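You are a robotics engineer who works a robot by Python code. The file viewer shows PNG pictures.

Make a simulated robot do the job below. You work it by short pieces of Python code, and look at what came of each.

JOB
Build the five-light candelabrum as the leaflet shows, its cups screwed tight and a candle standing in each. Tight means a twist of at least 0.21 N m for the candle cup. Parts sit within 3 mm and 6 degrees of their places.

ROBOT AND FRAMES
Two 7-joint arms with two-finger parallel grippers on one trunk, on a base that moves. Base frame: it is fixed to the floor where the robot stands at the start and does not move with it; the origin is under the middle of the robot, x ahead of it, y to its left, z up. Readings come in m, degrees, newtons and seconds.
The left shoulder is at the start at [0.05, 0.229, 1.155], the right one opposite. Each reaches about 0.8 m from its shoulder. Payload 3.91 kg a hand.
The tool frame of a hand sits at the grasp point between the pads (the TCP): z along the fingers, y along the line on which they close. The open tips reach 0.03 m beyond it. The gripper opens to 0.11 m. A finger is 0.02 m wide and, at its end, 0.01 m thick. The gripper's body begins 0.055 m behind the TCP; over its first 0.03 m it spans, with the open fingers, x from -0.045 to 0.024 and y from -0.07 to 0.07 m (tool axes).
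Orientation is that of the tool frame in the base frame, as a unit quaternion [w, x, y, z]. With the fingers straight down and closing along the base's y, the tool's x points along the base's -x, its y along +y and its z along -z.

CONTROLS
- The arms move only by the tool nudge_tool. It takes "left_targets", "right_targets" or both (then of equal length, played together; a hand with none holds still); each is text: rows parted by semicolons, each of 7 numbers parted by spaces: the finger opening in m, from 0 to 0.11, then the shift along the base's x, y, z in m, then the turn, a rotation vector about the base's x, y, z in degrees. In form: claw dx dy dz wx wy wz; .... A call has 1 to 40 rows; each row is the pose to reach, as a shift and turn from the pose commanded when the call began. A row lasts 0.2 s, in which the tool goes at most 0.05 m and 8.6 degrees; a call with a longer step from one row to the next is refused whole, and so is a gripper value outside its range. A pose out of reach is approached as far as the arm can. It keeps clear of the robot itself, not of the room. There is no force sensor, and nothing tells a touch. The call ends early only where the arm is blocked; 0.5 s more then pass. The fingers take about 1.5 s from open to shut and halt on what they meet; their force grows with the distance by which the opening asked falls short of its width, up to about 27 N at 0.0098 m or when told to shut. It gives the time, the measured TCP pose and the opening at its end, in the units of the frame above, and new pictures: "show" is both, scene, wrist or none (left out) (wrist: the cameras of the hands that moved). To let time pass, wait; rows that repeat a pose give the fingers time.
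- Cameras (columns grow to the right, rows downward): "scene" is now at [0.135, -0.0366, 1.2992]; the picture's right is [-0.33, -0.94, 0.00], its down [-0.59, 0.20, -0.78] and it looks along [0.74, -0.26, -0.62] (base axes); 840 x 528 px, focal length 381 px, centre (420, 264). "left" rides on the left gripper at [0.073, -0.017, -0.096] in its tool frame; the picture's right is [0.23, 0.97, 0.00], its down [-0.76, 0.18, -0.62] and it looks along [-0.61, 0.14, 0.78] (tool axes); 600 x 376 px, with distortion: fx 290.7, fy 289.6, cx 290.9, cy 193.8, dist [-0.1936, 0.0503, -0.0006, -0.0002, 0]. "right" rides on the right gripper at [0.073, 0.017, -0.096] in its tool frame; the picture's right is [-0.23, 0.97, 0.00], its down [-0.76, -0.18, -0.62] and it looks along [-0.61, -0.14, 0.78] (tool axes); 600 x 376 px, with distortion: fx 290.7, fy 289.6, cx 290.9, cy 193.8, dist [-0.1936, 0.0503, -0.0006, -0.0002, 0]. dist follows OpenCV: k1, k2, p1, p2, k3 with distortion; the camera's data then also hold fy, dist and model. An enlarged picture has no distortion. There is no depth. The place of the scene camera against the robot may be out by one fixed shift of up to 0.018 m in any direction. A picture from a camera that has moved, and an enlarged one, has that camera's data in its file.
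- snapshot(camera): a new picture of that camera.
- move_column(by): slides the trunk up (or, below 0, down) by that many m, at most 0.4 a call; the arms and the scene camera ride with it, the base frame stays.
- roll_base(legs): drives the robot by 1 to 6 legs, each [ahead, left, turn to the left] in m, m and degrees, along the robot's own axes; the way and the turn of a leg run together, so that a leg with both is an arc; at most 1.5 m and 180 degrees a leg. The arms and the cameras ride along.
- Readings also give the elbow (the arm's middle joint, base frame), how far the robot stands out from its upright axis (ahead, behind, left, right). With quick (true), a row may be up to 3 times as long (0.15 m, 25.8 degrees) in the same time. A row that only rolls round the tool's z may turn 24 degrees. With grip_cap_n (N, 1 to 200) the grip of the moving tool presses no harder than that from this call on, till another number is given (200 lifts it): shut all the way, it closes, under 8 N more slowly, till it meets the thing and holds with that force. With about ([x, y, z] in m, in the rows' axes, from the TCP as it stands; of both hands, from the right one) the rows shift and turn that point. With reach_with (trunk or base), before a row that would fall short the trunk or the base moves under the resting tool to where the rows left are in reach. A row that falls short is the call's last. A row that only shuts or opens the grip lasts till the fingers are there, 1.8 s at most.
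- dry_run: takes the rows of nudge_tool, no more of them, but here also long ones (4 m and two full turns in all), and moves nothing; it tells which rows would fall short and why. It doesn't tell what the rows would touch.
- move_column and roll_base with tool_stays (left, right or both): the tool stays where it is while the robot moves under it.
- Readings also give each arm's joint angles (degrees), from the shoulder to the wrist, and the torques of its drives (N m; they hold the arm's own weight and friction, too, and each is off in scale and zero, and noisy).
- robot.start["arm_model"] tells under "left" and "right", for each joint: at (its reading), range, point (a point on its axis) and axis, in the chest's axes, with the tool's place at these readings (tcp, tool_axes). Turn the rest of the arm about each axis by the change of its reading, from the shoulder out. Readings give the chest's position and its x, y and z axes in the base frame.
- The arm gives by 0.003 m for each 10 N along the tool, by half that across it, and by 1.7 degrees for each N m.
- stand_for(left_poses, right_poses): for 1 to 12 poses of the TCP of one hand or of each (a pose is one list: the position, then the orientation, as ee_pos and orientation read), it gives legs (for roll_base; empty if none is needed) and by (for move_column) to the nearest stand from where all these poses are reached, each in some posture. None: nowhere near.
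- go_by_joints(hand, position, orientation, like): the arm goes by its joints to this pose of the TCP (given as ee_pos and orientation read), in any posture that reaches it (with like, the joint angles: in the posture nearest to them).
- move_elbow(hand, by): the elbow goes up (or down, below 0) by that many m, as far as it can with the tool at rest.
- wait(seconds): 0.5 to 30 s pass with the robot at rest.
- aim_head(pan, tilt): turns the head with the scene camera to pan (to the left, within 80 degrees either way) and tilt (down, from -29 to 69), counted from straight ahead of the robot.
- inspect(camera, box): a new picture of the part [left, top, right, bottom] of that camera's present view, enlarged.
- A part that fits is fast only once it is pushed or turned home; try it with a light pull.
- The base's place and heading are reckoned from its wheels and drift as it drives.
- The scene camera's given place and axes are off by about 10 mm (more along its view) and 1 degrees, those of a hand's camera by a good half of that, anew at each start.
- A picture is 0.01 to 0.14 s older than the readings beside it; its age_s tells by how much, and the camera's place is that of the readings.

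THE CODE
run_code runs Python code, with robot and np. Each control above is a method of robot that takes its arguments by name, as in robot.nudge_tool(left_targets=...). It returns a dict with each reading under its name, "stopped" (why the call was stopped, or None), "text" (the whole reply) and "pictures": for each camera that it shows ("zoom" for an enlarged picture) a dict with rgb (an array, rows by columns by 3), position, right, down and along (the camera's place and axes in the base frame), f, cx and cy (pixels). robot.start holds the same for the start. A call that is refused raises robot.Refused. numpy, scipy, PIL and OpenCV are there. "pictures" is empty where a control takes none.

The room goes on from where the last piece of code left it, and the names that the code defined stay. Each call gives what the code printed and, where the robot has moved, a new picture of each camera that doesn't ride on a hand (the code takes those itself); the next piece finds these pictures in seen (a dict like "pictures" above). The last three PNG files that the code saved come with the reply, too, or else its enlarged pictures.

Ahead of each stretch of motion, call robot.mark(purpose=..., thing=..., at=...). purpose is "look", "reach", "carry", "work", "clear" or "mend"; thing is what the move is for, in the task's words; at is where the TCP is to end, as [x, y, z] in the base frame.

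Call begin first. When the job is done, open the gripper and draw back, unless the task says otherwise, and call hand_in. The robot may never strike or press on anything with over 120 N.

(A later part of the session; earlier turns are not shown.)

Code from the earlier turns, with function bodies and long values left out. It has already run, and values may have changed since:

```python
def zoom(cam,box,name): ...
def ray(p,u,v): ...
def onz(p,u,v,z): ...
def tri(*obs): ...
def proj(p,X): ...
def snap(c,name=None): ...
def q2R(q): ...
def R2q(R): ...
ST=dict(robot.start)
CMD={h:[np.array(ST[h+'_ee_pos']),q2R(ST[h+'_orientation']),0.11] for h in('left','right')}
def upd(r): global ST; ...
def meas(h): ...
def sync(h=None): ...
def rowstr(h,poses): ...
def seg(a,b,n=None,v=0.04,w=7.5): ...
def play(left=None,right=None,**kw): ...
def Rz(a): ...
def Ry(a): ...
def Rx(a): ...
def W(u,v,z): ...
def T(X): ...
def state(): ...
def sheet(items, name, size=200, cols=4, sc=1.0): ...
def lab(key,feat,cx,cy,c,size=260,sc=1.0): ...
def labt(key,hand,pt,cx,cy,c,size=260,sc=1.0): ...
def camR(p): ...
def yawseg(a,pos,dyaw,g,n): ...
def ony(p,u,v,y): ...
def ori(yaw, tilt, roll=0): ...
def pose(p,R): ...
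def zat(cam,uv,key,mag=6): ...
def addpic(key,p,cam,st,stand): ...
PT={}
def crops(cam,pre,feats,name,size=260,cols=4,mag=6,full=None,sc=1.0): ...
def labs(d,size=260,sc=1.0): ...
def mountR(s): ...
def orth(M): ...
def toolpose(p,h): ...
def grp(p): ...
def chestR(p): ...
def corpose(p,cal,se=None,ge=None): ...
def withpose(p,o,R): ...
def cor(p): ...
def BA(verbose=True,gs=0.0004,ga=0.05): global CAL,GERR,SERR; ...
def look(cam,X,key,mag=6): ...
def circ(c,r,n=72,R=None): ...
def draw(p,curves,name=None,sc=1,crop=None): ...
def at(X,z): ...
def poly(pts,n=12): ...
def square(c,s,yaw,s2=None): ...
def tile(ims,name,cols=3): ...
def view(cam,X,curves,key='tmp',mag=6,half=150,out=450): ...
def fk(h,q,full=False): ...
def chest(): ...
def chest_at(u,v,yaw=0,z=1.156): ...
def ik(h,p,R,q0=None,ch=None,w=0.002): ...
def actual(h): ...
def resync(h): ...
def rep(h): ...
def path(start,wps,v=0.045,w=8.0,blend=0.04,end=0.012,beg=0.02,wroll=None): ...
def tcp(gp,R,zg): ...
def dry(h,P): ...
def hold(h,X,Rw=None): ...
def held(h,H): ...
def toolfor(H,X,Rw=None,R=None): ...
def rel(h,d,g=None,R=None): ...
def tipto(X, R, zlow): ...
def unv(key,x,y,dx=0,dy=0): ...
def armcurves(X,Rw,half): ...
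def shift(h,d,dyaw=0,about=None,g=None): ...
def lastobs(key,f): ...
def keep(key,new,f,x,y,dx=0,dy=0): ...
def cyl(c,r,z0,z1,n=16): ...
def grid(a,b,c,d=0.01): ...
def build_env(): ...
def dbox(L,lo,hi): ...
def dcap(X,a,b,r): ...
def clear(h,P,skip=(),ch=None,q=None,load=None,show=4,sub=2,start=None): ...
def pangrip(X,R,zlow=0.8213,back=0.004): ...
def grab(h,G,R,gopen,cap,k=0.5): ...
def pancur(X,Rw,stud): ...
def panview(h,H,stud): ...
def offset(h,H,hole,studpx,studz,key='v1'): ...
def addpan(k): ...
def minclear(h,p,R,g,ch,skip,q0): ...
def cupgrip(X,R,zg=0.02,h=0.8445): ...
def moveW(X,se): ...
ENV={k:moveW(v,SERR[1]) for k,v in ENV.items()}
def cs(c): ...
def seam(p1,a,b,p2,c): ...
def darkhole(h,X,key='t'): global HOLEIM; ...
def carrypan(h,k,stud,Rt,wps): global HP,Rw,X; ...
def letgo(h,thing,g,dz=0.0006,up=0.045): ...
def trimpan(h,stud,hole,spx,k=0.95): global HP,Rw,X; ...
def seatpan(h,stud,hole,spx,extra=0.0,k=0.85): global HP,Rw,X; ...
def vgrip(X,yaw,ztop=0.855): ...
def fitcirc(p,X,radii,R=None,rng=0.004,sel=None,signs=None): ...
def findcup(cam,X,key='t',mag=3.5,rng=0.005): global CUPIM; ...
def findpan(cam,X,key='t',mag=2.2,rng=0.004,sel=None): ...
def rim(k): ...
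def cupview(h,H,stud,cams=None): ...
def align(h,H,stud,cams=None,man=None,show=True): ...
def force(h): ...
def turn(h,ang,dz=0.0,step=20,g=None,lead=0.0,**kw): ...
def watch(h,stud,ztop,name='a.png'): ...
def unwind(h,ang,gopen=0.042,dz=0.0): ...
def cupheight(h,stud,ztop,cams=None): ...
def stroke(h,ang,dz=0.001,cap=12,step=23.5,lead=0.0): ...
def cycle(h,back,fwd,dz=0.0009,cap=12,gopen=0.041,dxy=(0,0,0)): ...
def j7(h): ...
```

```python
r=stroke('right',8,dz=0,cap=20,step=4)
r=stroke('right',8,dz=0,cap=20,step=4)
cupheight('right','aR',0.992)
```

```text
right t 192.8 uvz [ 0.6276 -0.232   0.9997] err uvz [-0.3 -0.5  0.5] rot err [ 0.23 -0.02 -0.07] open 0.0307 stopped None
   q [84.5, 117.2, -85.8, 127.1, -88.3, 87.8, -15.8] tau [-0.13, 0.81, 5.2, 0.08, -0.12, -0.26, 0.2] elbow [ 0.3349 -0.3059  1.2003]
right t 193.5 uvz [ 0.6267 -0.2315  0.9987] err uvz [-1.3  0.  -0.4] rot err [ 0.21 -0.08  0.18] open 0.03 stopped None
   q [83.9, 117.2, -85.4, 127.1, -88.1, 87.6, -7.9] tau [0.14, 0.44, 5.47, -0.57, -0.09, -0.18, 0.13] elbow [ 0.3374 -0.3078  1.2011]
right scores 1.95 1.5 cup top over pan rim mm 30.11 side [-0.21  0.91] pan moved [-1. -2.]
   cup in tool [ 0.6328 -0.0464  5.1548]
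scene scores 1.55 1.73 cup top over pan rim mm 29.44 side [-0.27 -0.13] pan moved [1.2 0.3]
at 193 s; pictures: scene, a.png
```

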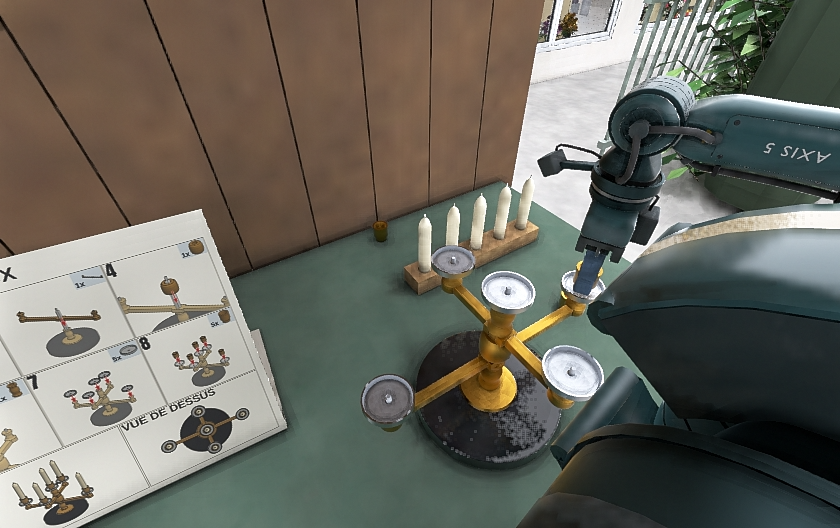

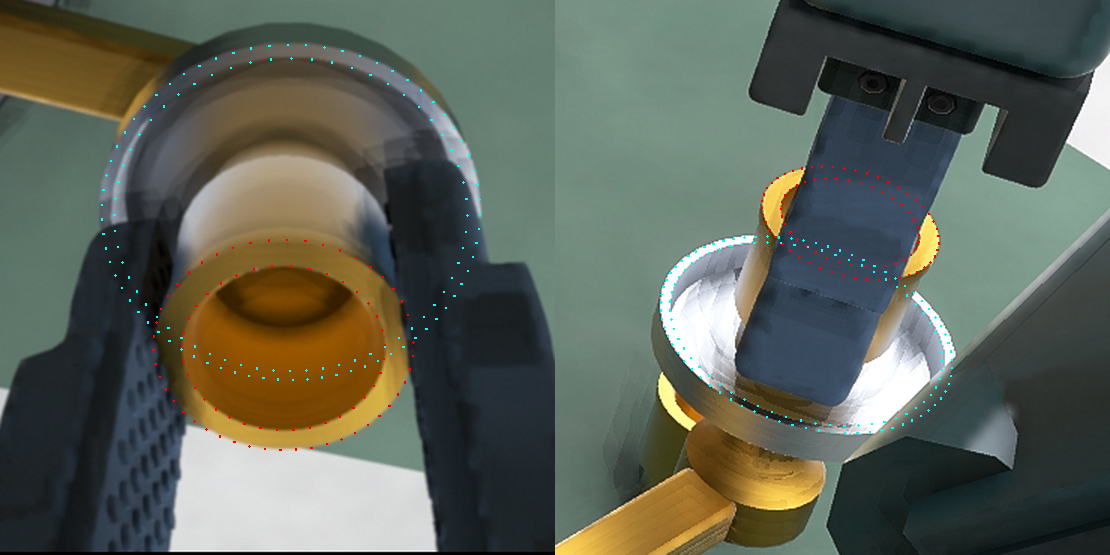

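```python
for i in range(3):
    r=stroke('right',4,dz=0,cap=200,step=4)
    if j7('right')[1]>0.42: break
cupheight('right','aR',0.992)
```

```text
right t 194.1 uvz [ 0.628  -0.2316  0.9996] err uvz [ 0.  -0.1  0.5] rot err [ 0.18 -0.18  0.11] open 0.0292 stopped None
   q [83.6, 117.2, -85.2, 127.1, -88.1, 87.4, -3.9] tau [0.25, 0.95, 4.99, -0.01, -0.05, -0.13, 0.0] elbow [ 0.3376 -0.3114  1.2039]
right t 194.8 uvz [ 0.6274 -0.232   0.9998] err uvz [-0.6 -0.5  0.7] rot err [0.17 0.1  0.85] open 0.0292 stopped None
   q [86.0, 117.1, -87.2, 127.0, -88.8, 88.2, -0.6] tau [0.35, 0.41, 5.58, -0.64, -0.21, -0.53, 0.4] elbow [ 0.3375 -0.3089  1.1969]
right t 195.4 uvz [ 0.6273 -0.2321  0.999 ] err uvz [-0.7 -0.6 -0.1] rot err [ 0.32 -0.07  0.71] open 0.0292 stopped None
   q [85.7, 117.2, -87.0, 127.1, -88.7, 88.1, 3.4] tau [0.29, 0.25, 5.54, -0.42, -0.1, -0.56, 0.48] elbow [ 0.3375 -0.3089  1.1969]
right scores 1.85 1.48 cup top over pan rim mm 30.42 side [-0.02  0.74] pan moved [-1.2 -2.9]
   cup in tool [-0.0391  0.1094  5.1019]
scene scores 1.39 1.73 cup top over pan rim mm 29.32 side [-0.04 -0.02] pan moved [ 0. -0.]
at 195 s; pictures: scene, a.png
```

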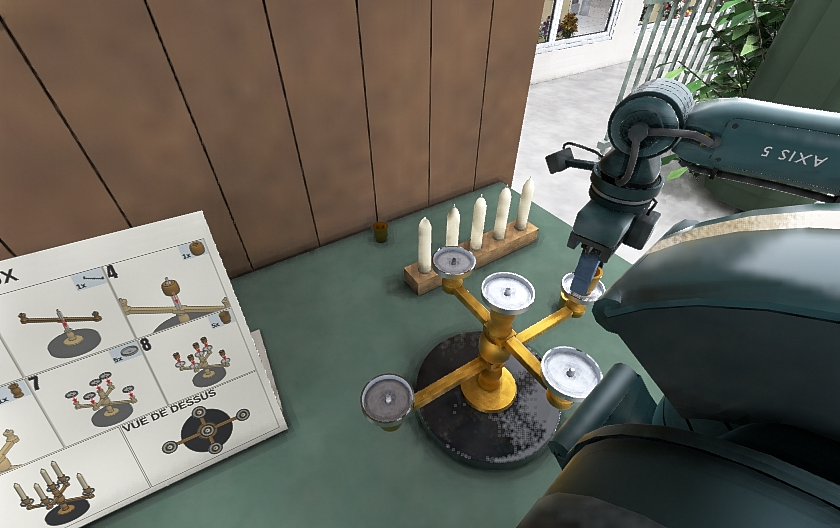

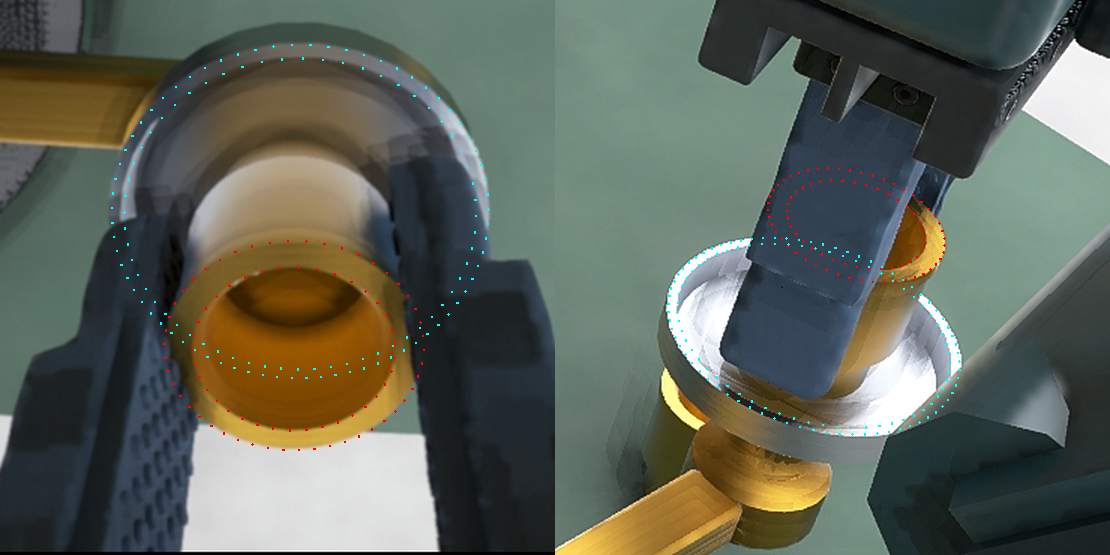

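```python
def addcup(k): ENV['cup_'+k]=cyl(PT[k],.016,PT[k][2]-.008,PT[k][2]+.028)
letgo('right','candle cup',0.05,dz=0);addcup('aR')
for yw,tl in((40,30),(45,30),(45,35),(50,35),(35,35),(40,35)):
    R=ori(yw,tl);G=cupgrip(PT['cupBL'],R,0.018,0.844);m=minclear('right',G,R,.052,chest(),('cupBL',),[77,25,-92,50,-100,50,0]);print(yw,tl,round(m[0]*1000),m[1:4],m[4])
    clear('right',[(G,R,.052)],skip=('cupBL',),q=[77,25,-92,50,-100,50,0],show=6)
```

```text
right t 196.3 uvz [ 0.6277 -0.232   0.9993] err uvz [-0.2 -0.5  0.1] rot err [ 0.22  0.05 -0.28] open 0.0502 stopped None
   q [85.6, 117.1, -87.0, 126.9, -88.7, 88.0, 4.4] tau [0.17, -0.02, 4.84, 0.32, 0.0, -0.1, 0.04] elbow [ 0.3375 -0.3089  1.1969]
40 30 21 ('upper', 'pan_stem', np.float64(0.564458838005865)) (array([  73.,   21.,  -91.,   53., -100.,   45.,    2.]), 0.0, 0.0, array([ 0.711, -0.057,  1.103]))
clear: [(('pan_stem', 'upper'), 21, 0), (('wall', 'cam'), 24, 0), (('leaflet', 'wrist'), 25, 0), (('leaflet', 'fore'), 28, 0), (('stem', 'upper'), 28, 0), (('wall', 'body'), 33, 0)] q end [  73.   21.  -91.   53. -100.   45.    2.]
45 30 23 ('upper', 'pan_stem', np.float64(0.5686783079168678)) (array([ 73.,  20., -89.,  51., -96.,  46.,  -7.]), 0.0, 0.0, array([ 0.711, -0.056,  1.101]))
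clear: [(('pan_stem', 'upper'), 23, 0), (('wall', 'cam'), 23, 0), (('wall', 'body'), 27, 0), (('stem', 'upper'), 30, 0), (('wall', 'finger'), 33, 0), (('leaflet', 'wrist'), 33, 0)] q end [ 73.  20. -89.  51. -96.  46.  -7.]
45 35 12 ('upper', 'pan_stem', np.float64(0.5592774497928853)) (array([ 71.,  23., -89.,  55., -97.,  40.,  -6.]), 0.0, 0.0, array([ 0.706, -0.073,  1.095]))
clear: [(('pan_stem', 'upper'), 12, 0), (('stem', 'upper'), 18, 0), (('pan_aF', 'fore'), 25, 0), (('pan_aF', 'upper'), 26, 0), (('pan_stem', 'fore'), 27, 0), (('aF', 'upper'), 28, 0)] q end [ 71.  23. -89.  55. -97.  40.  -6.]
50 35 8 ('upper', 'pan_stem', np.float64(0.5650694735202947)) (array([ 70.,  23., -86.,  52., -92.,  42., -17.]), 0.0, 0.0, array([ 0.705, -0.07 ,  1.091]))
clear: [(('pan_stem', 'upper'), 8, 0), (('stem', 'upper'), 15, 0), (('pan_aF', 'fore'), 22, 0), (('pan_aF', 'upper'), 22, 0), (('pan_stem', 'fore'), 23, 0), (('aF', 'upper'), 24, 0)] q end [ 70.  23. -86.  52. -92.  42. -17.]
35 35 15 ('upper', 'pan_stem', np.float64(0.55035517585492)) (array([  72.,   24.,  -92.,   59., -109.,   40.,   16.]), 0.0, 0.0, array([ 0.707, -0.073,  1.099]))
clear: [(('pan_stem', 'upper'), 15, 0), (('leaflet', 'wrist'), 17, 0), (('stem', 'upper'), 21, 0), (('leaflet', 'fore'), 24, 0), (('pan_aF', 'fore'), 28, 0), (('pan_stem', 'fore'), 30, 0)] q end [  72.   24.  -92.   59. -109.   40.   16.]
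40 35 16 ('upper', 'pan_stem', np.float64(0.5543522840525004)) (array([  72.,   24.,  -91.,   57., -103.,   40.,    5.]), 0.0, 0.0, array([ 0.707, -0.074,  1.098]))
clear: [(('pan_stem', 'upper'), 16, 0), (('stem', 'upper'), 21, 0), (('leaflet', 'wrist'), 26, 0), (('pan_aF', 'fore'), 28, 0), (('pan_stem', 'fore'), 31, 0), (('pan_aF', 'upper'), 31, 0)] q end [  72.   24.  -91.   57. -103.   40.    5.]
at 196 s; pictures: scene
```

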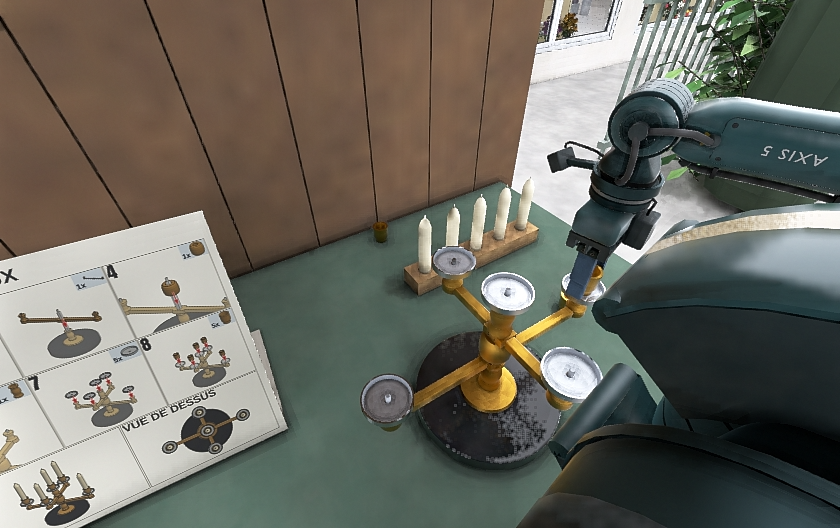

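```python
Rq=ori(43,30);ZGc=0.018
Gc=cupgrip(PT['cupBL'],Rq,ZGc,0.844)
prec=Gc-Rq.apply([0,0,.02])+[0,0,.022]
robot.mark(purpose='reach',thing='candle cup',at=list(map(float,Gc)))
P=path(CMD['right'],[rel('right',W(0,0,.07)),(W(.80,-.13,1.10),ori(30,15),0.052),(W(.95,.03,1.0),Rq,0.052),(prec+W(-.005,-.04,.025),Rq,0.052),(prec,Rq,0.052)],blend=0.04)
print(len(P),dry('right',P));clear('right',P+[(Gc,Rq,.05)],skip=('cupBL',),show=9)
```

```text
18 every row is in reach
clear: [(('cup_aR', 'finger'), 8, 0), (('leaflet', 'wrist'), 12, 17), (('pan_stem', 'upper'), 14, 18), (('pan_aR', 'finger'), 15, 0), (('stem', 'upper'), 20, 18), (('leaflet', 'fore'), 22, 17), (('wall', 'cam'), 24, 18), (('aR', 'finger'), 25, 0), (('pan_aF', 'upper'), 29, 18)] q end [  71.   23.  -82.   56. -103.   51.   -2.]
at 196 s; pictures: scene
```

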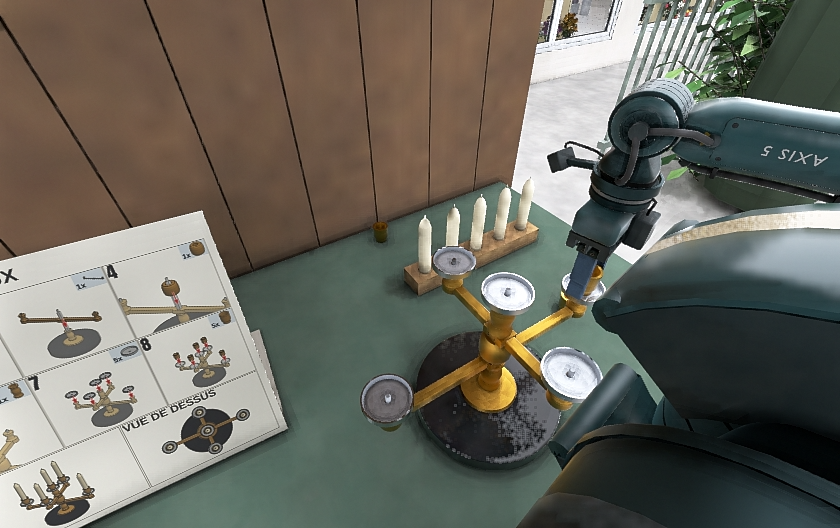

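```python
hd=Rq.apply([0,0,1]);hd[2]=0;hd/=np.linalg.norm(hd)
prec=Gc-0.03*hd+[0,0,.015]
P=path(CMD['right'],[rel('right',W(0,0,.07)),(W(.80,-.14,1.10),ori(30,15),0.052),(W(.94,.02,0.99),Rq,0.052),(prec-0.035*hd+W(.01,-.01,.025),Rq,0.052),(prec,Rq,0.052)],blend=0.04)
print(len(P),dry('right',P));clear('right',P+[(Gc,Rq,.05)],skip=('cupBL',),show=9)
r=play(right=P[:-4])
p=snap('scene')
def armclear(h):
    c,Rc=chest();pts=fk(h,ST[h+'_joint angles'],True)[2]@Rc.T+c
    print('elbow',T(pts[3]),{k:(round(dcap(ENV[k],pts[1],pts[3],.055).min()*1000),round(dcap(ENV[k],pts[3],pts[5],.045).min()*1000)) for k in ENV if k.startswith(('pan_','cup_','leaf','cand')) and min(dcap(ENV[k],pts[1],pts[3],.055).min(),dcap(ENV[k],pts[3],pts[5],.045).min())<.07})
armclear('right')
q=clear('right',P[-4:]+[(Gc,Rq,.05)],skip=('cupBL',),show=6)
```

```text
18 every row is in reach
clear: [(('cup_aR', 'finger'), 8, 0), (('pan_stem', 'upper'), 9, 18), (('stem', 'upper'), 15, 18), (('pan_aR', 'finger'), 15, 0), (('leaflet', 'wrist'), 23, 17), (('pan_stem', 'fore'), 23, 18), (('wall', 'cam'), 24, 18), (('pan_aF', 'upper'), 24, 18), (('pan_aF', 'fore'), 24, 18)] q end [  70.   24.  -84.   58. -104.   49.   -1.]
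right t 199.6 uvz [0.9639 0.0816 0.9399] err uvz [ 2.7 -0.6  2.7] rot err [ 0.01  0.4  -0.1 ] open 0.0521 stopped None
   q [73.9, 45.2, -80.6, 82.2, -101.8, 56.7, 2.2] tau [12.99, 1.05, 5.85, 1.54, -0.12, -0.67, 0.06] elbow [ 0.6685 -0.1816  1.128 ]
elbow [ 0.669  -0.1798  1.1257] {'pan_aF': (87, 60), 'pan_stem': (51, 65)}
clear: [(('pan_stem', 'upper'), 8, 4), (('stem', 'upper'), 14, 4), (('leaflet', 'wrist'), 23, 3), (('pan_aF', 'fore'), 23, 4), (('pan_stem', 'fore'), 23, 4), (('wall', 'cam'), 24, 4)] q end [  70.   25.  -82.   59. -105.   50.   -1.]
at 200 s; pictures: scene
```

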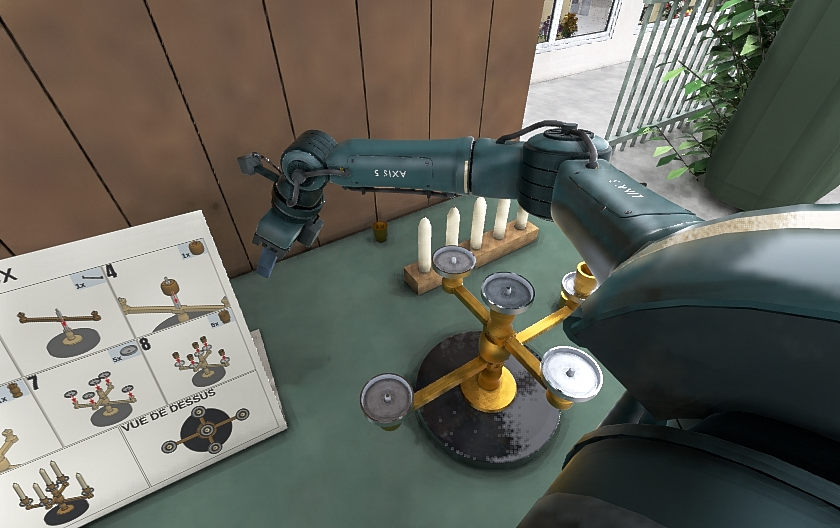

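```python
r=upd(robot.move_elbow(hand='right',by=0.045));rep('right')
Pr=P[-4:]
clear('right',Pr+[(Gc,Rq,.05)],skip=('cupBL',),show=6)
r=play(right=Pr);armclear('right')
clear('right',[(Gc,Rq,.05)],skip=('cupBL',),show=6)
Xc=findcup('right',PT['cupBL'],mag=3);CUPIM.save('a.png');snap('right','b.png');
```

```text
right t 200.6 uvz [0.9641 0.0829 0.9385] err uvz [2.9 0.7 1.3] rot err [ 0.03  0.14 -0.  ] open 0.0521 stopped None
   q [85.4, 45.5, -98.4, 82.5, -93.5, 48.1, 3.6] tau [13.2, -0.35, 6.14, 0.42, 0.03, -0.49, -0.03] elbow [ 0.6748 -0.1807  1.1691]
clear: [(('leaflet', 'wrist'), 23, 3), (('wall', 'cam'), 24, 4), (('wall', 'body'), 29, 4), (('leaflet', 'fore'), 33, 3), (('wall', 'finger'), 34, 4), (('pan_stem', 'upper'), 36, 4)] q end [ 77.  25. -98.  59. -94.  43.   1.]
right t 201.8 uvz [0.9934 0.1602 0.8761] err uvz [ 1.5 -0.3  1.6] rot err [ 0.01  0.22 -0.06] open 0.0521 stopped None
   q [78.5, 28.3, -98.4, 64.4, -95.2, 43.4, 3.6] tau [15.38, 0.11, 4.95, 0.78, -0.11, -0.67, 0.06] elbow [ 0.7109 -0.0973  1.1272]
elbow [ 0.7094 -0.0964  1.1284] {'leaflet': (257, 34), 'pan_aF': (61, 52), 'pan_stem': (42, 58)}
clear: [(('wall', 'cam'), 24, 0), (('wall', 'body'), 29, 0), (('leaflet', 'wrist'), 30, 0), (('leaflet', 'fore'), 32, 0), (('pan_stem', 'upper'), 33, 0), (('wall', 'finger'), 34, 0)] q end [ 76.  21. -97.  52. -92.  43.  -3.]
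cup right score 1.92 moved [-0.0728  0.7832  0.    ]
at 202 s; pictures: scene, a.png, b.png
```

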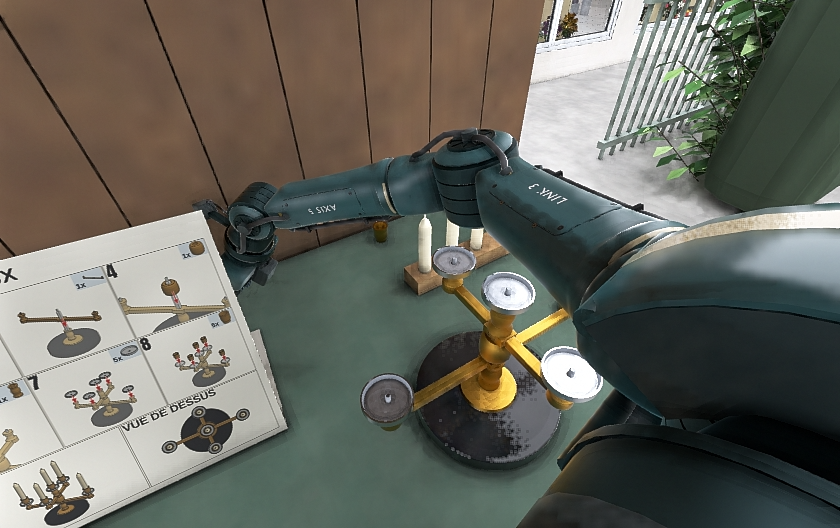

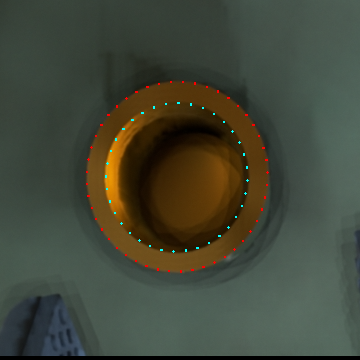

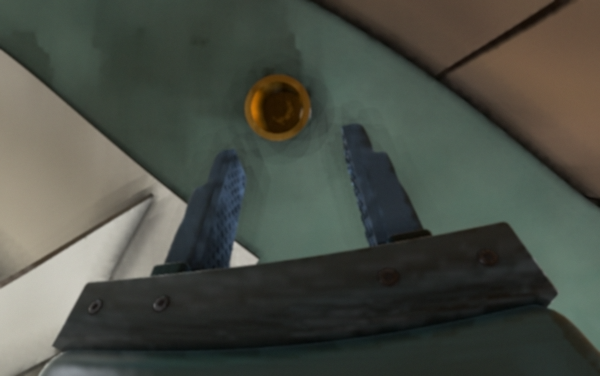

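```python
Gc=cupgrip(Xc,Rq,ZGc,0.844)
grab('right',Gc,Rq,0.048,14,k=0.6)
Xc2=findcup('right',Xc,mag=3);HC=hold('right',Xc2);print(HC[0]*1000);del ENV['cupBL']
Rt=ori(90,30)
tg,_=toolfor(HC,PT['aF']+[0,0,0.035+0.010],R=Rt)
p0=CMD['right'][0]
wp=[(p0-0.045*hd+W(0,-.01,.035),Rq,0),(W(.94,.02,1.0),Rq,0),(tg+W(.08,.02,.035),ori(75,30),0),(tg,Rt,0)]
P=path(CMD['right'],wp,blend=0.04,beg=0.012,end=0.008)
print(len(P),dry('right',P));clear('right',P[:-2],load=(HC[0],HC[0]+HC[1].apply([0,0,-.02]),0.017),show=7)
robot.mark(purpose='carry',thing='candle cup',at=list(map(float,tg-[0,0,.015])))
r=play(right=P)
D=align('right',HC,'aF')
```

```text
right t 204.3 uvz [1.0132 0.1811 0.8585] err uvz [ 0.4 -0.7 -0.2] rot err [-0.06  0.31  0.03] open 0.0296 stopped None
   q [75.9, 20.7, -96.5, 52.0, -91.8, 43.1, -3.1] tau [16.11, -0.31, 4.31, 0.8, -0.03, -0.59, 0.07] elbow [ 0.7168 -0.0554  1.1116]
low corner [1.0176 0.1854 0.8275]
cup right score 1.94 moved [-1.0168 -0.6244  0.    ]
[ 5.7756 -0.2631  7.2678]
15 every row is in reach
clear: [(('pan_aF', 'load'), 18, 12), (('aF', 'load'), 20, 12), (('leaflet', 'wrist'), 24, 1), (('aF', 'finger'), 26, 12), (('pan_aF', 'finger'), 27, 12), (('wall', 'cam'), 27, 0), (('leaflet', 'fore'), 32, 0)] q end [ 96.  90. -87. 112. -62.  81. -54.]
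right t 207.7 uvz [ 0.7247 -0.0907  1.0621] err uvz [-0.9 -0.   0.6] rot err [ 0.03 -0.15 -0.11] open 0.0296 stopped None
   q [92.7, 95.0, -84.8, 116.2, -60.8, 81.9, -60.5] tau [4.94, -1.64, 5.59, -0.36, 0.62, -0.32, 0.03] elbow [ 0.4554 -0.3197  1.187 ]
right scores 1.73 1.29 pan-cup on known heights [-1.7489 -2.1949]
scene scores 1.69 1.38 pan-cup on known heights [-0.1806 -1.4457]
stud - cup top (uvz mm) [ -1.3498  -1.7772 -45.0262] cost 13.4 cup true-read [ 1.4426  1.1091 -0.4153] pan shift [-0.738  -0.7087  0.1645]
at 208 s; pictures: scene, a.png
```

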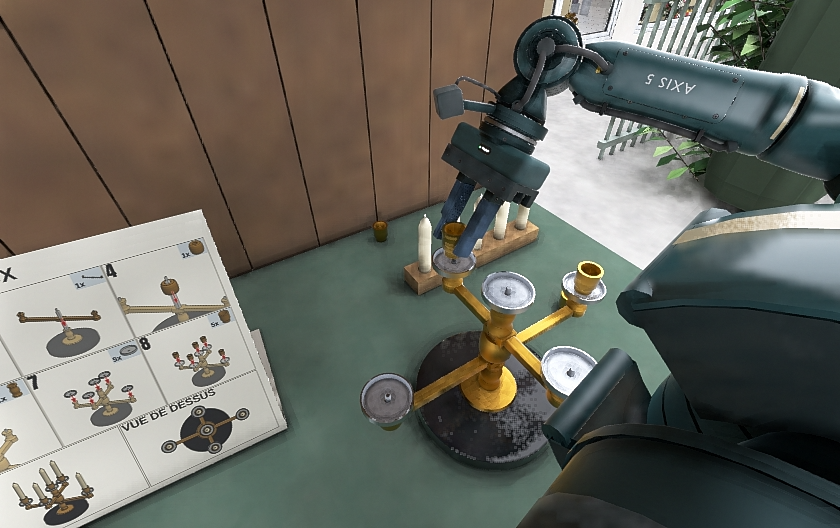

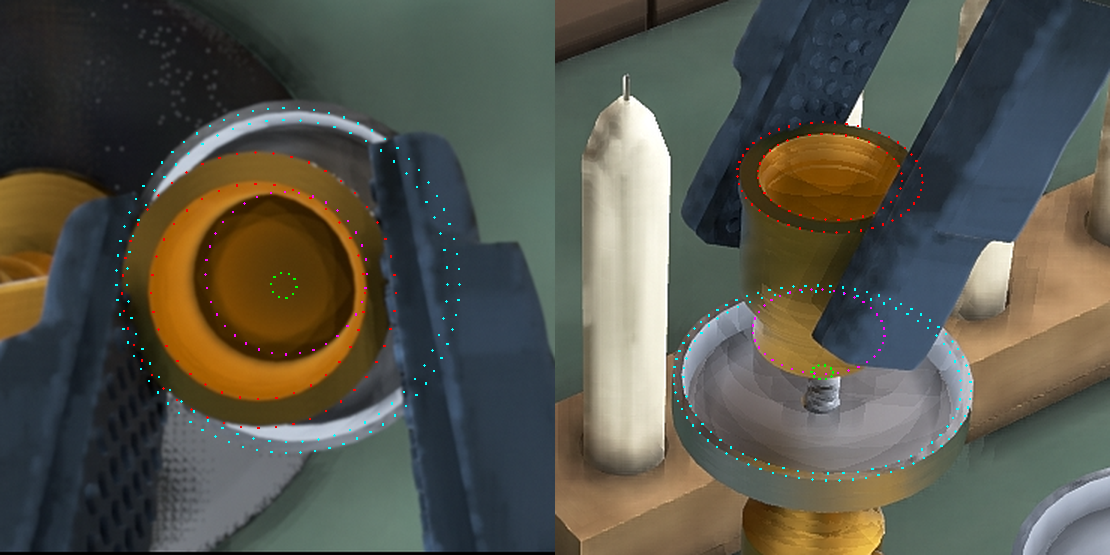

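```python
D=align('right',HC,'aF',man={('right','pan'):(290,270.5),('scene','pan'):(824,376)})
```

```text
right scores 1.73 1.29 pan-cup on known heights [-0.4756 -0.1182]
scene scores 1.69 1.38 pan-cup on known heights [ 0.2455 -2.2666]
stud - cup top (uvz mm) [ -0.5395  -0.4312 -44.6093] cost 9.3 cup true-read [ 1.0882  0.319  -0.7174] pan shift [-0.282  -0.1527  0.2792]
at 208 s; pictures: a.png
```

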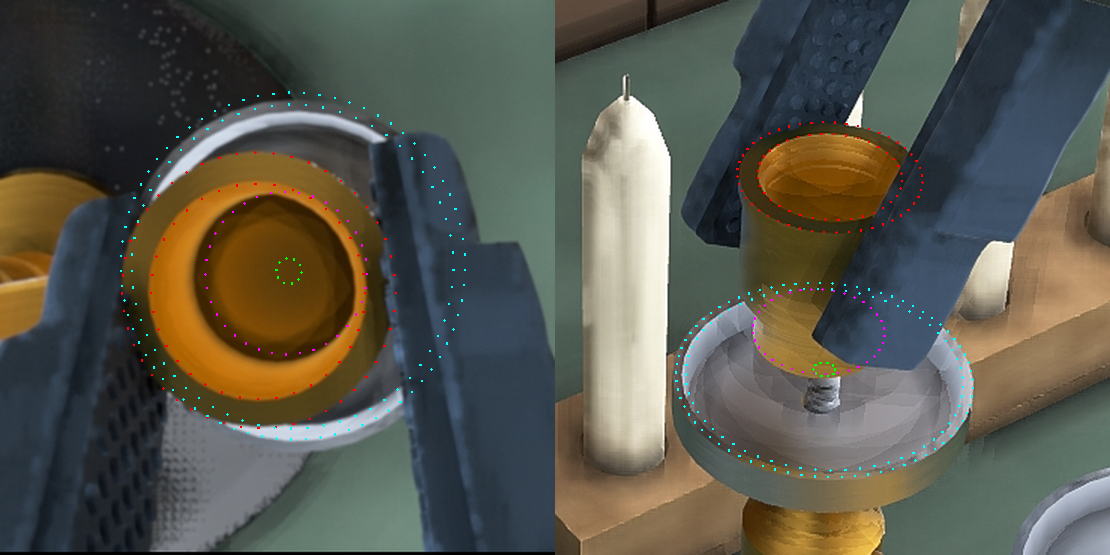

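```python
dd=W(-0.0007,-0.001,0)
r=play(right=[rel('right',dd+[0,0,-z]) for z in(.004,.008,.0105,.0125,.014,.0148)])
cupheight('right','aF',1.0435)
```

```text
right t 209.2 uvz [ 0.7246 -0.0919  1.0483] err uvz [-0.3 -0.2  1.5] rot err [ 0.03  0.01 -0.14] open 0.0296 stopped None
   q [91.1, 95.2, -86.1, 116.1, -61.6, 79.9, -61.9] tau [4.06, -0.34, 5.27, 0.5, 0.43, -0.41, -0.07] elbow [ 0.4526 -0.317   1.1867]
right scores 1.52 1.33 cup top over pan rim mm 35.36 side [ 0.54 -1.33] pan moved [-1.2 -0. ]
   cup in tool [6.6916 0.0548 5.4826]
scene scores 1.57 1.31 cup top over pan rim mm 33.69 side [-0.11 -0.13] pan moved [-0.   0.7]
at 209 s; pictures: scene, a.png
```

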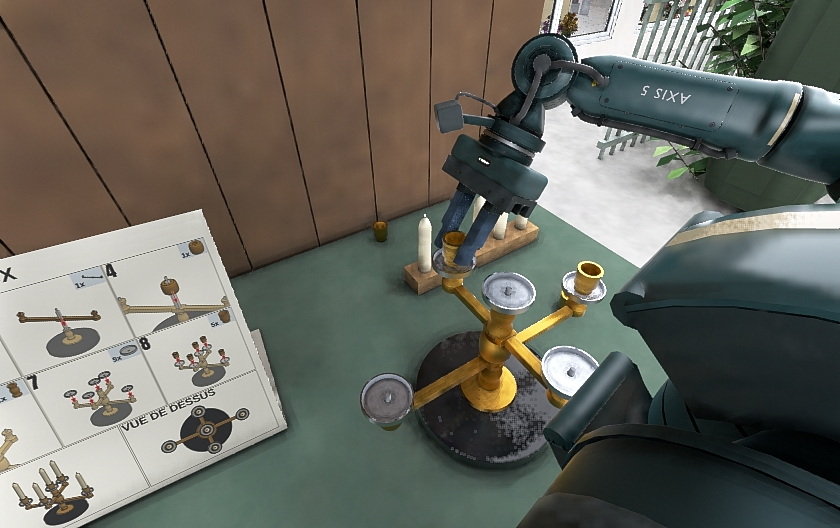

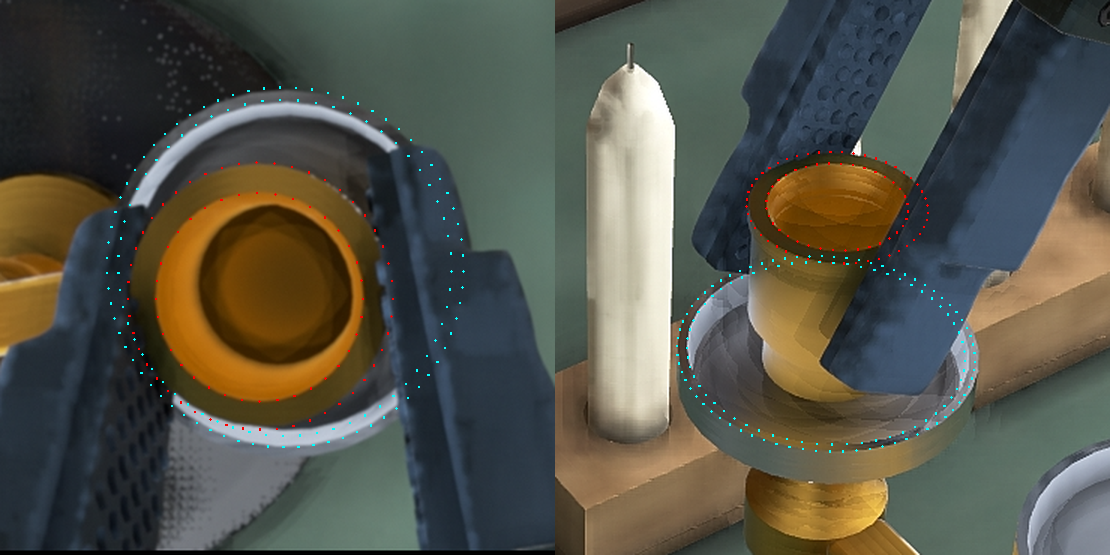

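```python
def upright(h,H,yaw0,gopen=0.044):
    p,R,g=CMD[h];top=p+R.apply(H[0]);R1=ori(yaw0,0)
    P=[(p,R,gopen)]+seg((p,R,gopen),(top+[0,0,0.009],R1,gopen),w=7.5)
    return P
robot.mark(purpose='work',thing='candle cup',at=list(map(float,at(PT['aF'],1.05))))
P=upright('right',HC,98)
print(ik('right',P[-1][0],P[-1][1]))
clear('right',P,skip=('aF',))
r=play(right=P)
n=ST['right_joint angles'][6]+163;m=int(np.ceil(n/23.5));p,R,g=CMD['right']
r=play(right=[(p,R*Rz(-n*i/m),g) for i in range(1,m+1)])
cupheight('right','aF',1.0435)
```

```text
(array([ 96.,  82., -85., 124., -83.,  99., -47.]), 0.0, 0.0, array([ 0.523, -0.301,  1.195]))
clear: [(('pan_aF', 'finger'), 4, 0), (('pan_stem', 'finger'), 27, 5)] q end [ 94.  84. -83. 124. -81.  97. -48.]
right t 211.6 uvz [ 0.7243 -0.0837  1.0523] err uvz [-0.3 -0.7  0. ] rot err [ 0.12 -0.13 -0.11] open 0.0438 stopped None
   q [99.6, 82.4, -88.7, 124.3, -82.8, 98.1, -47.4] tau [5.92, -1.66, 4.75, -0.14, -0.07, -0.18, 0.05] elbow [ 0.5227 -0.3009  1.1973]
right t 213.3 uvz [ 0.7228 -0.0834  1.0518] err uvz [-1.8 -0.4 -0.5] rot err [0.19 0.03 0.09] open 0.0438 stopped None
   q [94.7, 82.5, -84.2, 124.4, -83.4, 98.2, -163.0] tau [5.79, -0.98, 4.74, -0.34, 0.01, -0.13, -0.02] elbow [ 0.5227 -0.3009  1.1973]
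right scores 1.92 1.34 cup top over pan rim mm 34.88 side [ 0.38 -1.05] pan moved [-3.  -2.1]
   cup in tool [ 1.065  -1.4032  5.46  ]
scene scores 1.4 1.37 cup top over pan rim mm 33.68 side [0.06 0.08] pan moved [-0.3  0.3]
at 213 s; pictures: scene, a.png
```

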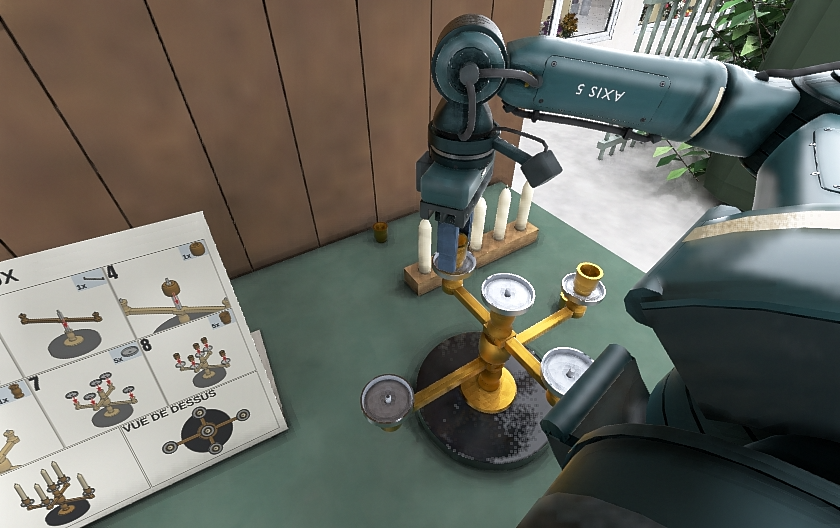

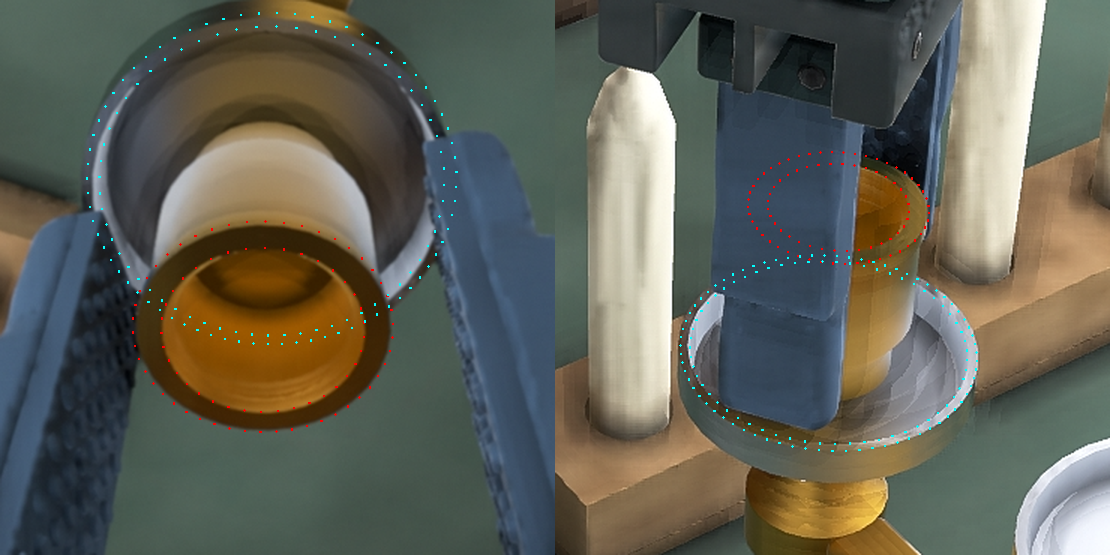

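```python
d=CMD['right'][1].apply([-0.0004,-0.0011,0])
CMD0=CMD['right'];p,R,g=CMD0
n=14;P=[(p+d,R,0.036),(p+d,R,0.0)]+[(p+d+[0,0,-0.0006-0.0009*i/n],R*Rz(326*i/n),0.0) for i in range(1,n+1)]
r=play(right=P,grip_cap_n=12)
cupheight('right','aF',1.0435)
```

```text
right t 217.4 uvz [ 0.7247 -0.0823  1.0512] err uvz [-0.9  1.4  0.4] rot err [-0.14  0.29  0.21] open 0.0304 stopped None
   q [96.4, 82.0, -85.6, 123.9, -83.1, 98.6, 163.0] tau [6.15, -1.96, 5.28, -0.67, -0.06, -0.39, 0.04] elbow [ 0.5248 -0.3028  1.192 ]
right scores 1.89 1.35 cup top over pan rim mm 33.27 side [ 1.24 -0.87] pan moved [-2.1  0.2]
   cup in tool [0.354  0.009  6.4607]
scene scores 1.39 1.45 cup top over pan rim mm 32.67 side [0.02 0.03] pan moved [-0.1  1.4]
at 217 s; pictures: scene, a.png
```

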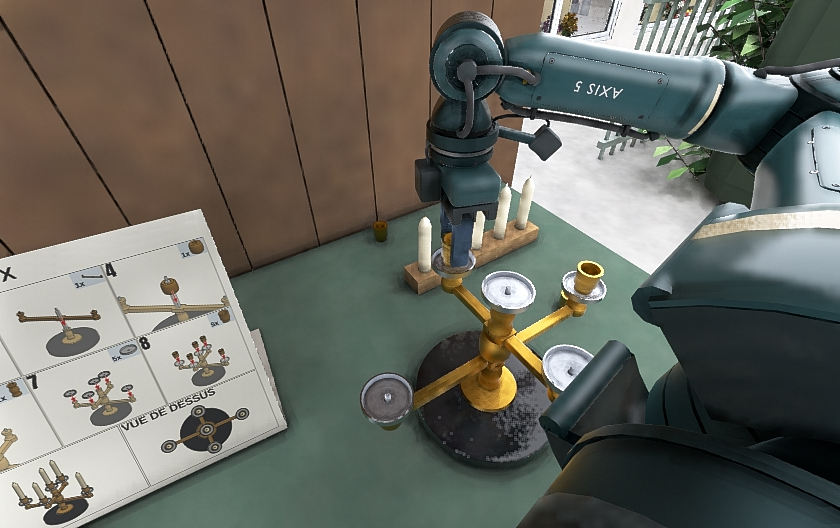

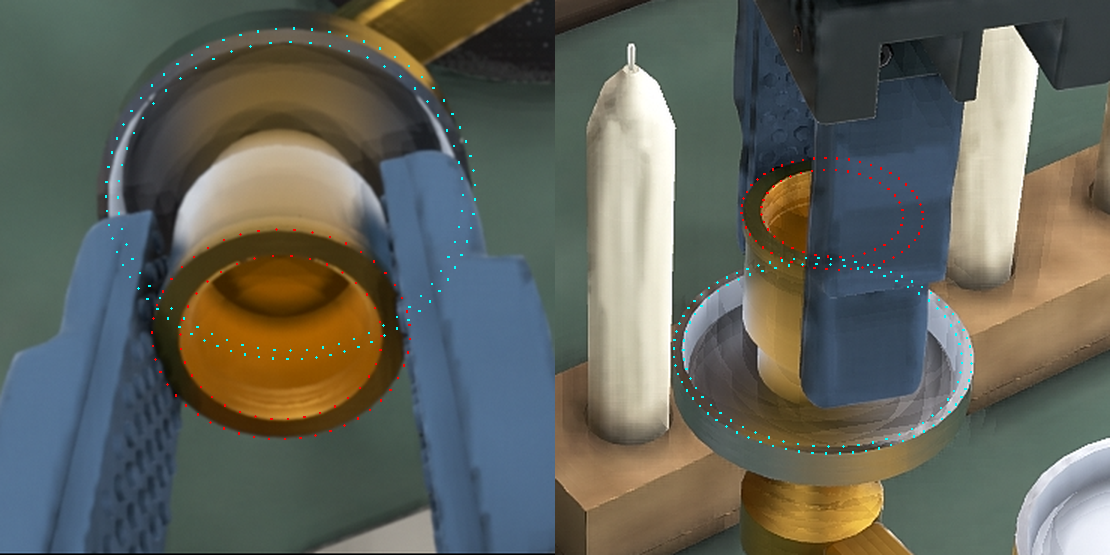

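```python
r=cycle('right',326,326,dxy=W(0,-0.0003,0))
if j7('right')[1]<0.15:
    r=cycle('right',326,326)
cupheight('right','aF',1.0415)
```

```text
right t 225.3 uvz [ 0.7253 -0.0836  1.0495] err uvz [-0.3  0.4 -0.4] rot err [-0.26  0.04  0.06] open 0.0305 stopped None
   q [93.9, 82.3, -83.5, 124.2, -83.7, 98.5, 162.9] tau [5.92, -1.25, 4.95, 0.08, 0.05, -0.07, 0.05] elbow [ 0.5216 -0.3023  1.1937]
right t 232.9 uvz [ 0.7249 -0.084   1.0494] err uvz [-0.7 -0.   0.4] rot err [ 0.06 -0.02 -0.01] open 0.0305 stopped None
   q [87.7, 82.4, -77.4, 124.2, -84.4, 98.6, 163.0] tau [5.98, -0.2, 4.97, -0.19, -0.01, -0.1, 0.04] elbow [ 0.5218 -0.3018  1.1918]
right scores 1.84 1.39 cup top over pan rim mm 31.91 side [ 1.07 -0.76] pan moved [-1.8 -2.1]
   cup in tool [ 0.9571 -0.0637  5.9689]
scene scores 1.3 1.43 cup top over pan rim mm 31.02 side [0.04 0.05] pan moved [-0.2  0.5]
at 233 s; pictures: scene, a.png
```

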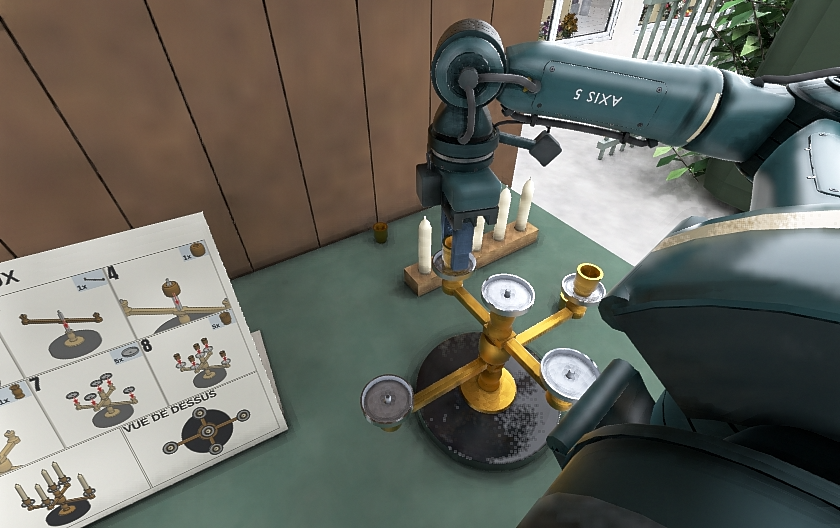

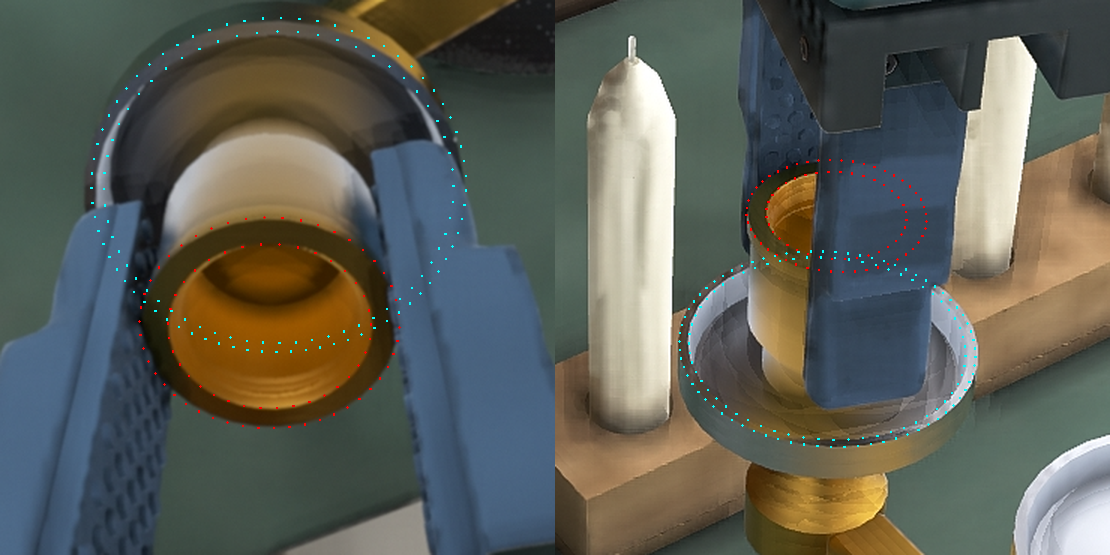

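```python
def seek(h,first=60,step=30,maxn=6):
    for i in range(maxn):
        if j7s(h)>0.13: return True
        if (ST[h+'_joint angles'][6]*SG[h])+step>168: return False
        stroke(h,step,dz=0.0001,step=15)
    return j7s(h)>0.13
SG={'right':1,'left':-1};Z7={'right':0.015,'left':-0.07}
def j7s(h): return (ST[h+'_joint torques'][6]-Z7[h])*SG[h]
r=cycle('right',230,70,dz=0.0002)
print(seek('right'))
```

```text
right t 238.2 uvz [ 0.7257 -0.0843  1.0484] err uvz [ 0.2 -0.3 -0.4] rot err [ 0.07  0.14 -0.19] open 0.03 stopped None
   q [87.0, 82.4, -76.7, 124.2, -84.3, 98.8, 3.1] tau [6.01, -0.04, 5.07, -0.33, -0.08, -0.12, 0.06] elbow [ 0.5236 -0.3004  1.1888]
right t 239.1 uvz [ 0.7242 -0.0851  1.0468] err uvz [-1.4 -1.1 -1.9] rot err [-0.13  0.22  0.11] open 0.03 stopped None
   q [92.1, 82.4, -82.1, 124.1, -84.0, 98.3, 32.8] tau [6.2, -1.75, 5.33, -0.39, -0.09, -0.5, 0.16] elbow [ 0.5234 -0.3016  1.1926]
True
at 239 s; pictures: scene
```

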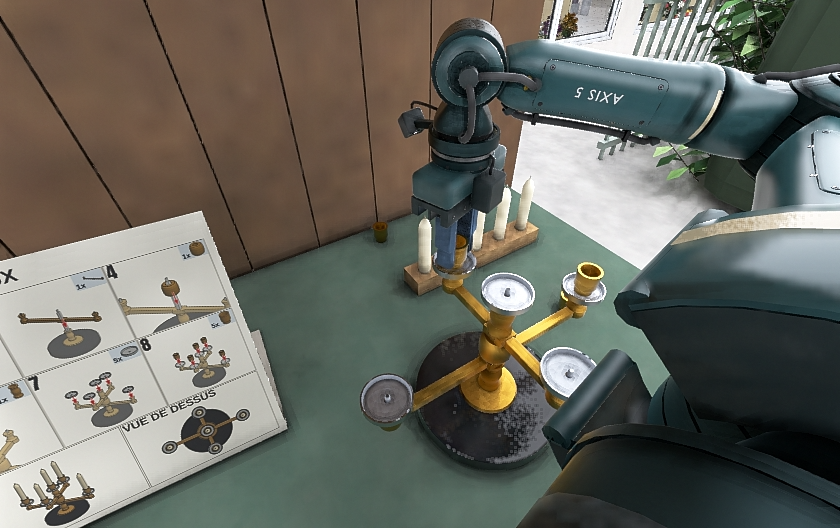

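```python
def tighten(h,target=0.37,step=5,maxn=8):
    for i in range(maxn):
        stroke(h,step,dz=0,cap=200,step=step)
        print('   twist',round(j7s(h),2))
        if j7s(h)>target: return True
    return False
print(tighten('right'))
cupheight('right','aF',1.041)
```

```text
right t 240.3 uvz [ 0.7239 -0.0852  1.0477] err uvz [-1.6 -1.2 -1. ] rot err [-0.05  0.13 -0.03] open 0.0293 stopped None
   q [91.9, 82.4, -81.8, 124.2, -84.0, 98.3, 37.9] tau [8.44, -1.71, 6.74, -0.35, -0.18, -0.33, 0.19] elbow [ 0.5234 -0.3016  1.1926]
   twist 0.17
right t 240.9 uvz [ 0.7238 -0.0843  1.0474] err uvz [-1.7 -0.3 -1.3] rot err [-0.28 -0.1   0.23] open 0.0293 stopped None
   q [91.7, 82.3, -81.5, 124.3, -84.2, 98.5, 42.9] tau [7.39, -1.93, 6.21, -0.92, -0.15, -0.65, 0.26] elbow [ 0.5234 -0.3016  1.1926]
   twist 0.24
right t 241.5 uvz [ 0.7242 -0.0846  1.0488] err uvz [-1.4 -0.6  0.1] rot err [-0.41 -0.14  0.58] open 0.0293 stopped None
   q [91.6, 82.3, -81.3, 124.5, -84.3, 98.6, 47.6] tau [7.84, -1.84, 6.75, -0.92, -0.22, -0.79, 0.3] elbow [ 0.5234 -0.3016  1.1926]
   twist 0.28
right t 242.0 uvz [ 0.7231 -0.0844  1.0479] err uvz [-2.5 -0.4 -0.9] rot err [-0.31  0.2   0.86] open 0.0293 stopped None
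   q [91.3, 82.3, -81.1, 124.3, -84.3, 98.6, 52.2] tau [8.23, -1.07, 6.91, -0.99, 0.13, -0.96, 0.43] elbow [ 0.5234 -0.3016  1.1926]
   twist 0.41
True
right scores 1.79 1.39 cup top over pan rim mm 29.5 side [0. 0.] pan moved [-2.4 -2.1]
   cup in tool [-0.0767 -0.3133  6.8489]
scene scores 1.45 1.38 cup top over pan rim mm 30.52 side [0.04 0.05] pan moved [-0.1 -1. ]
at 242 s; pictures: scene, a.png
```

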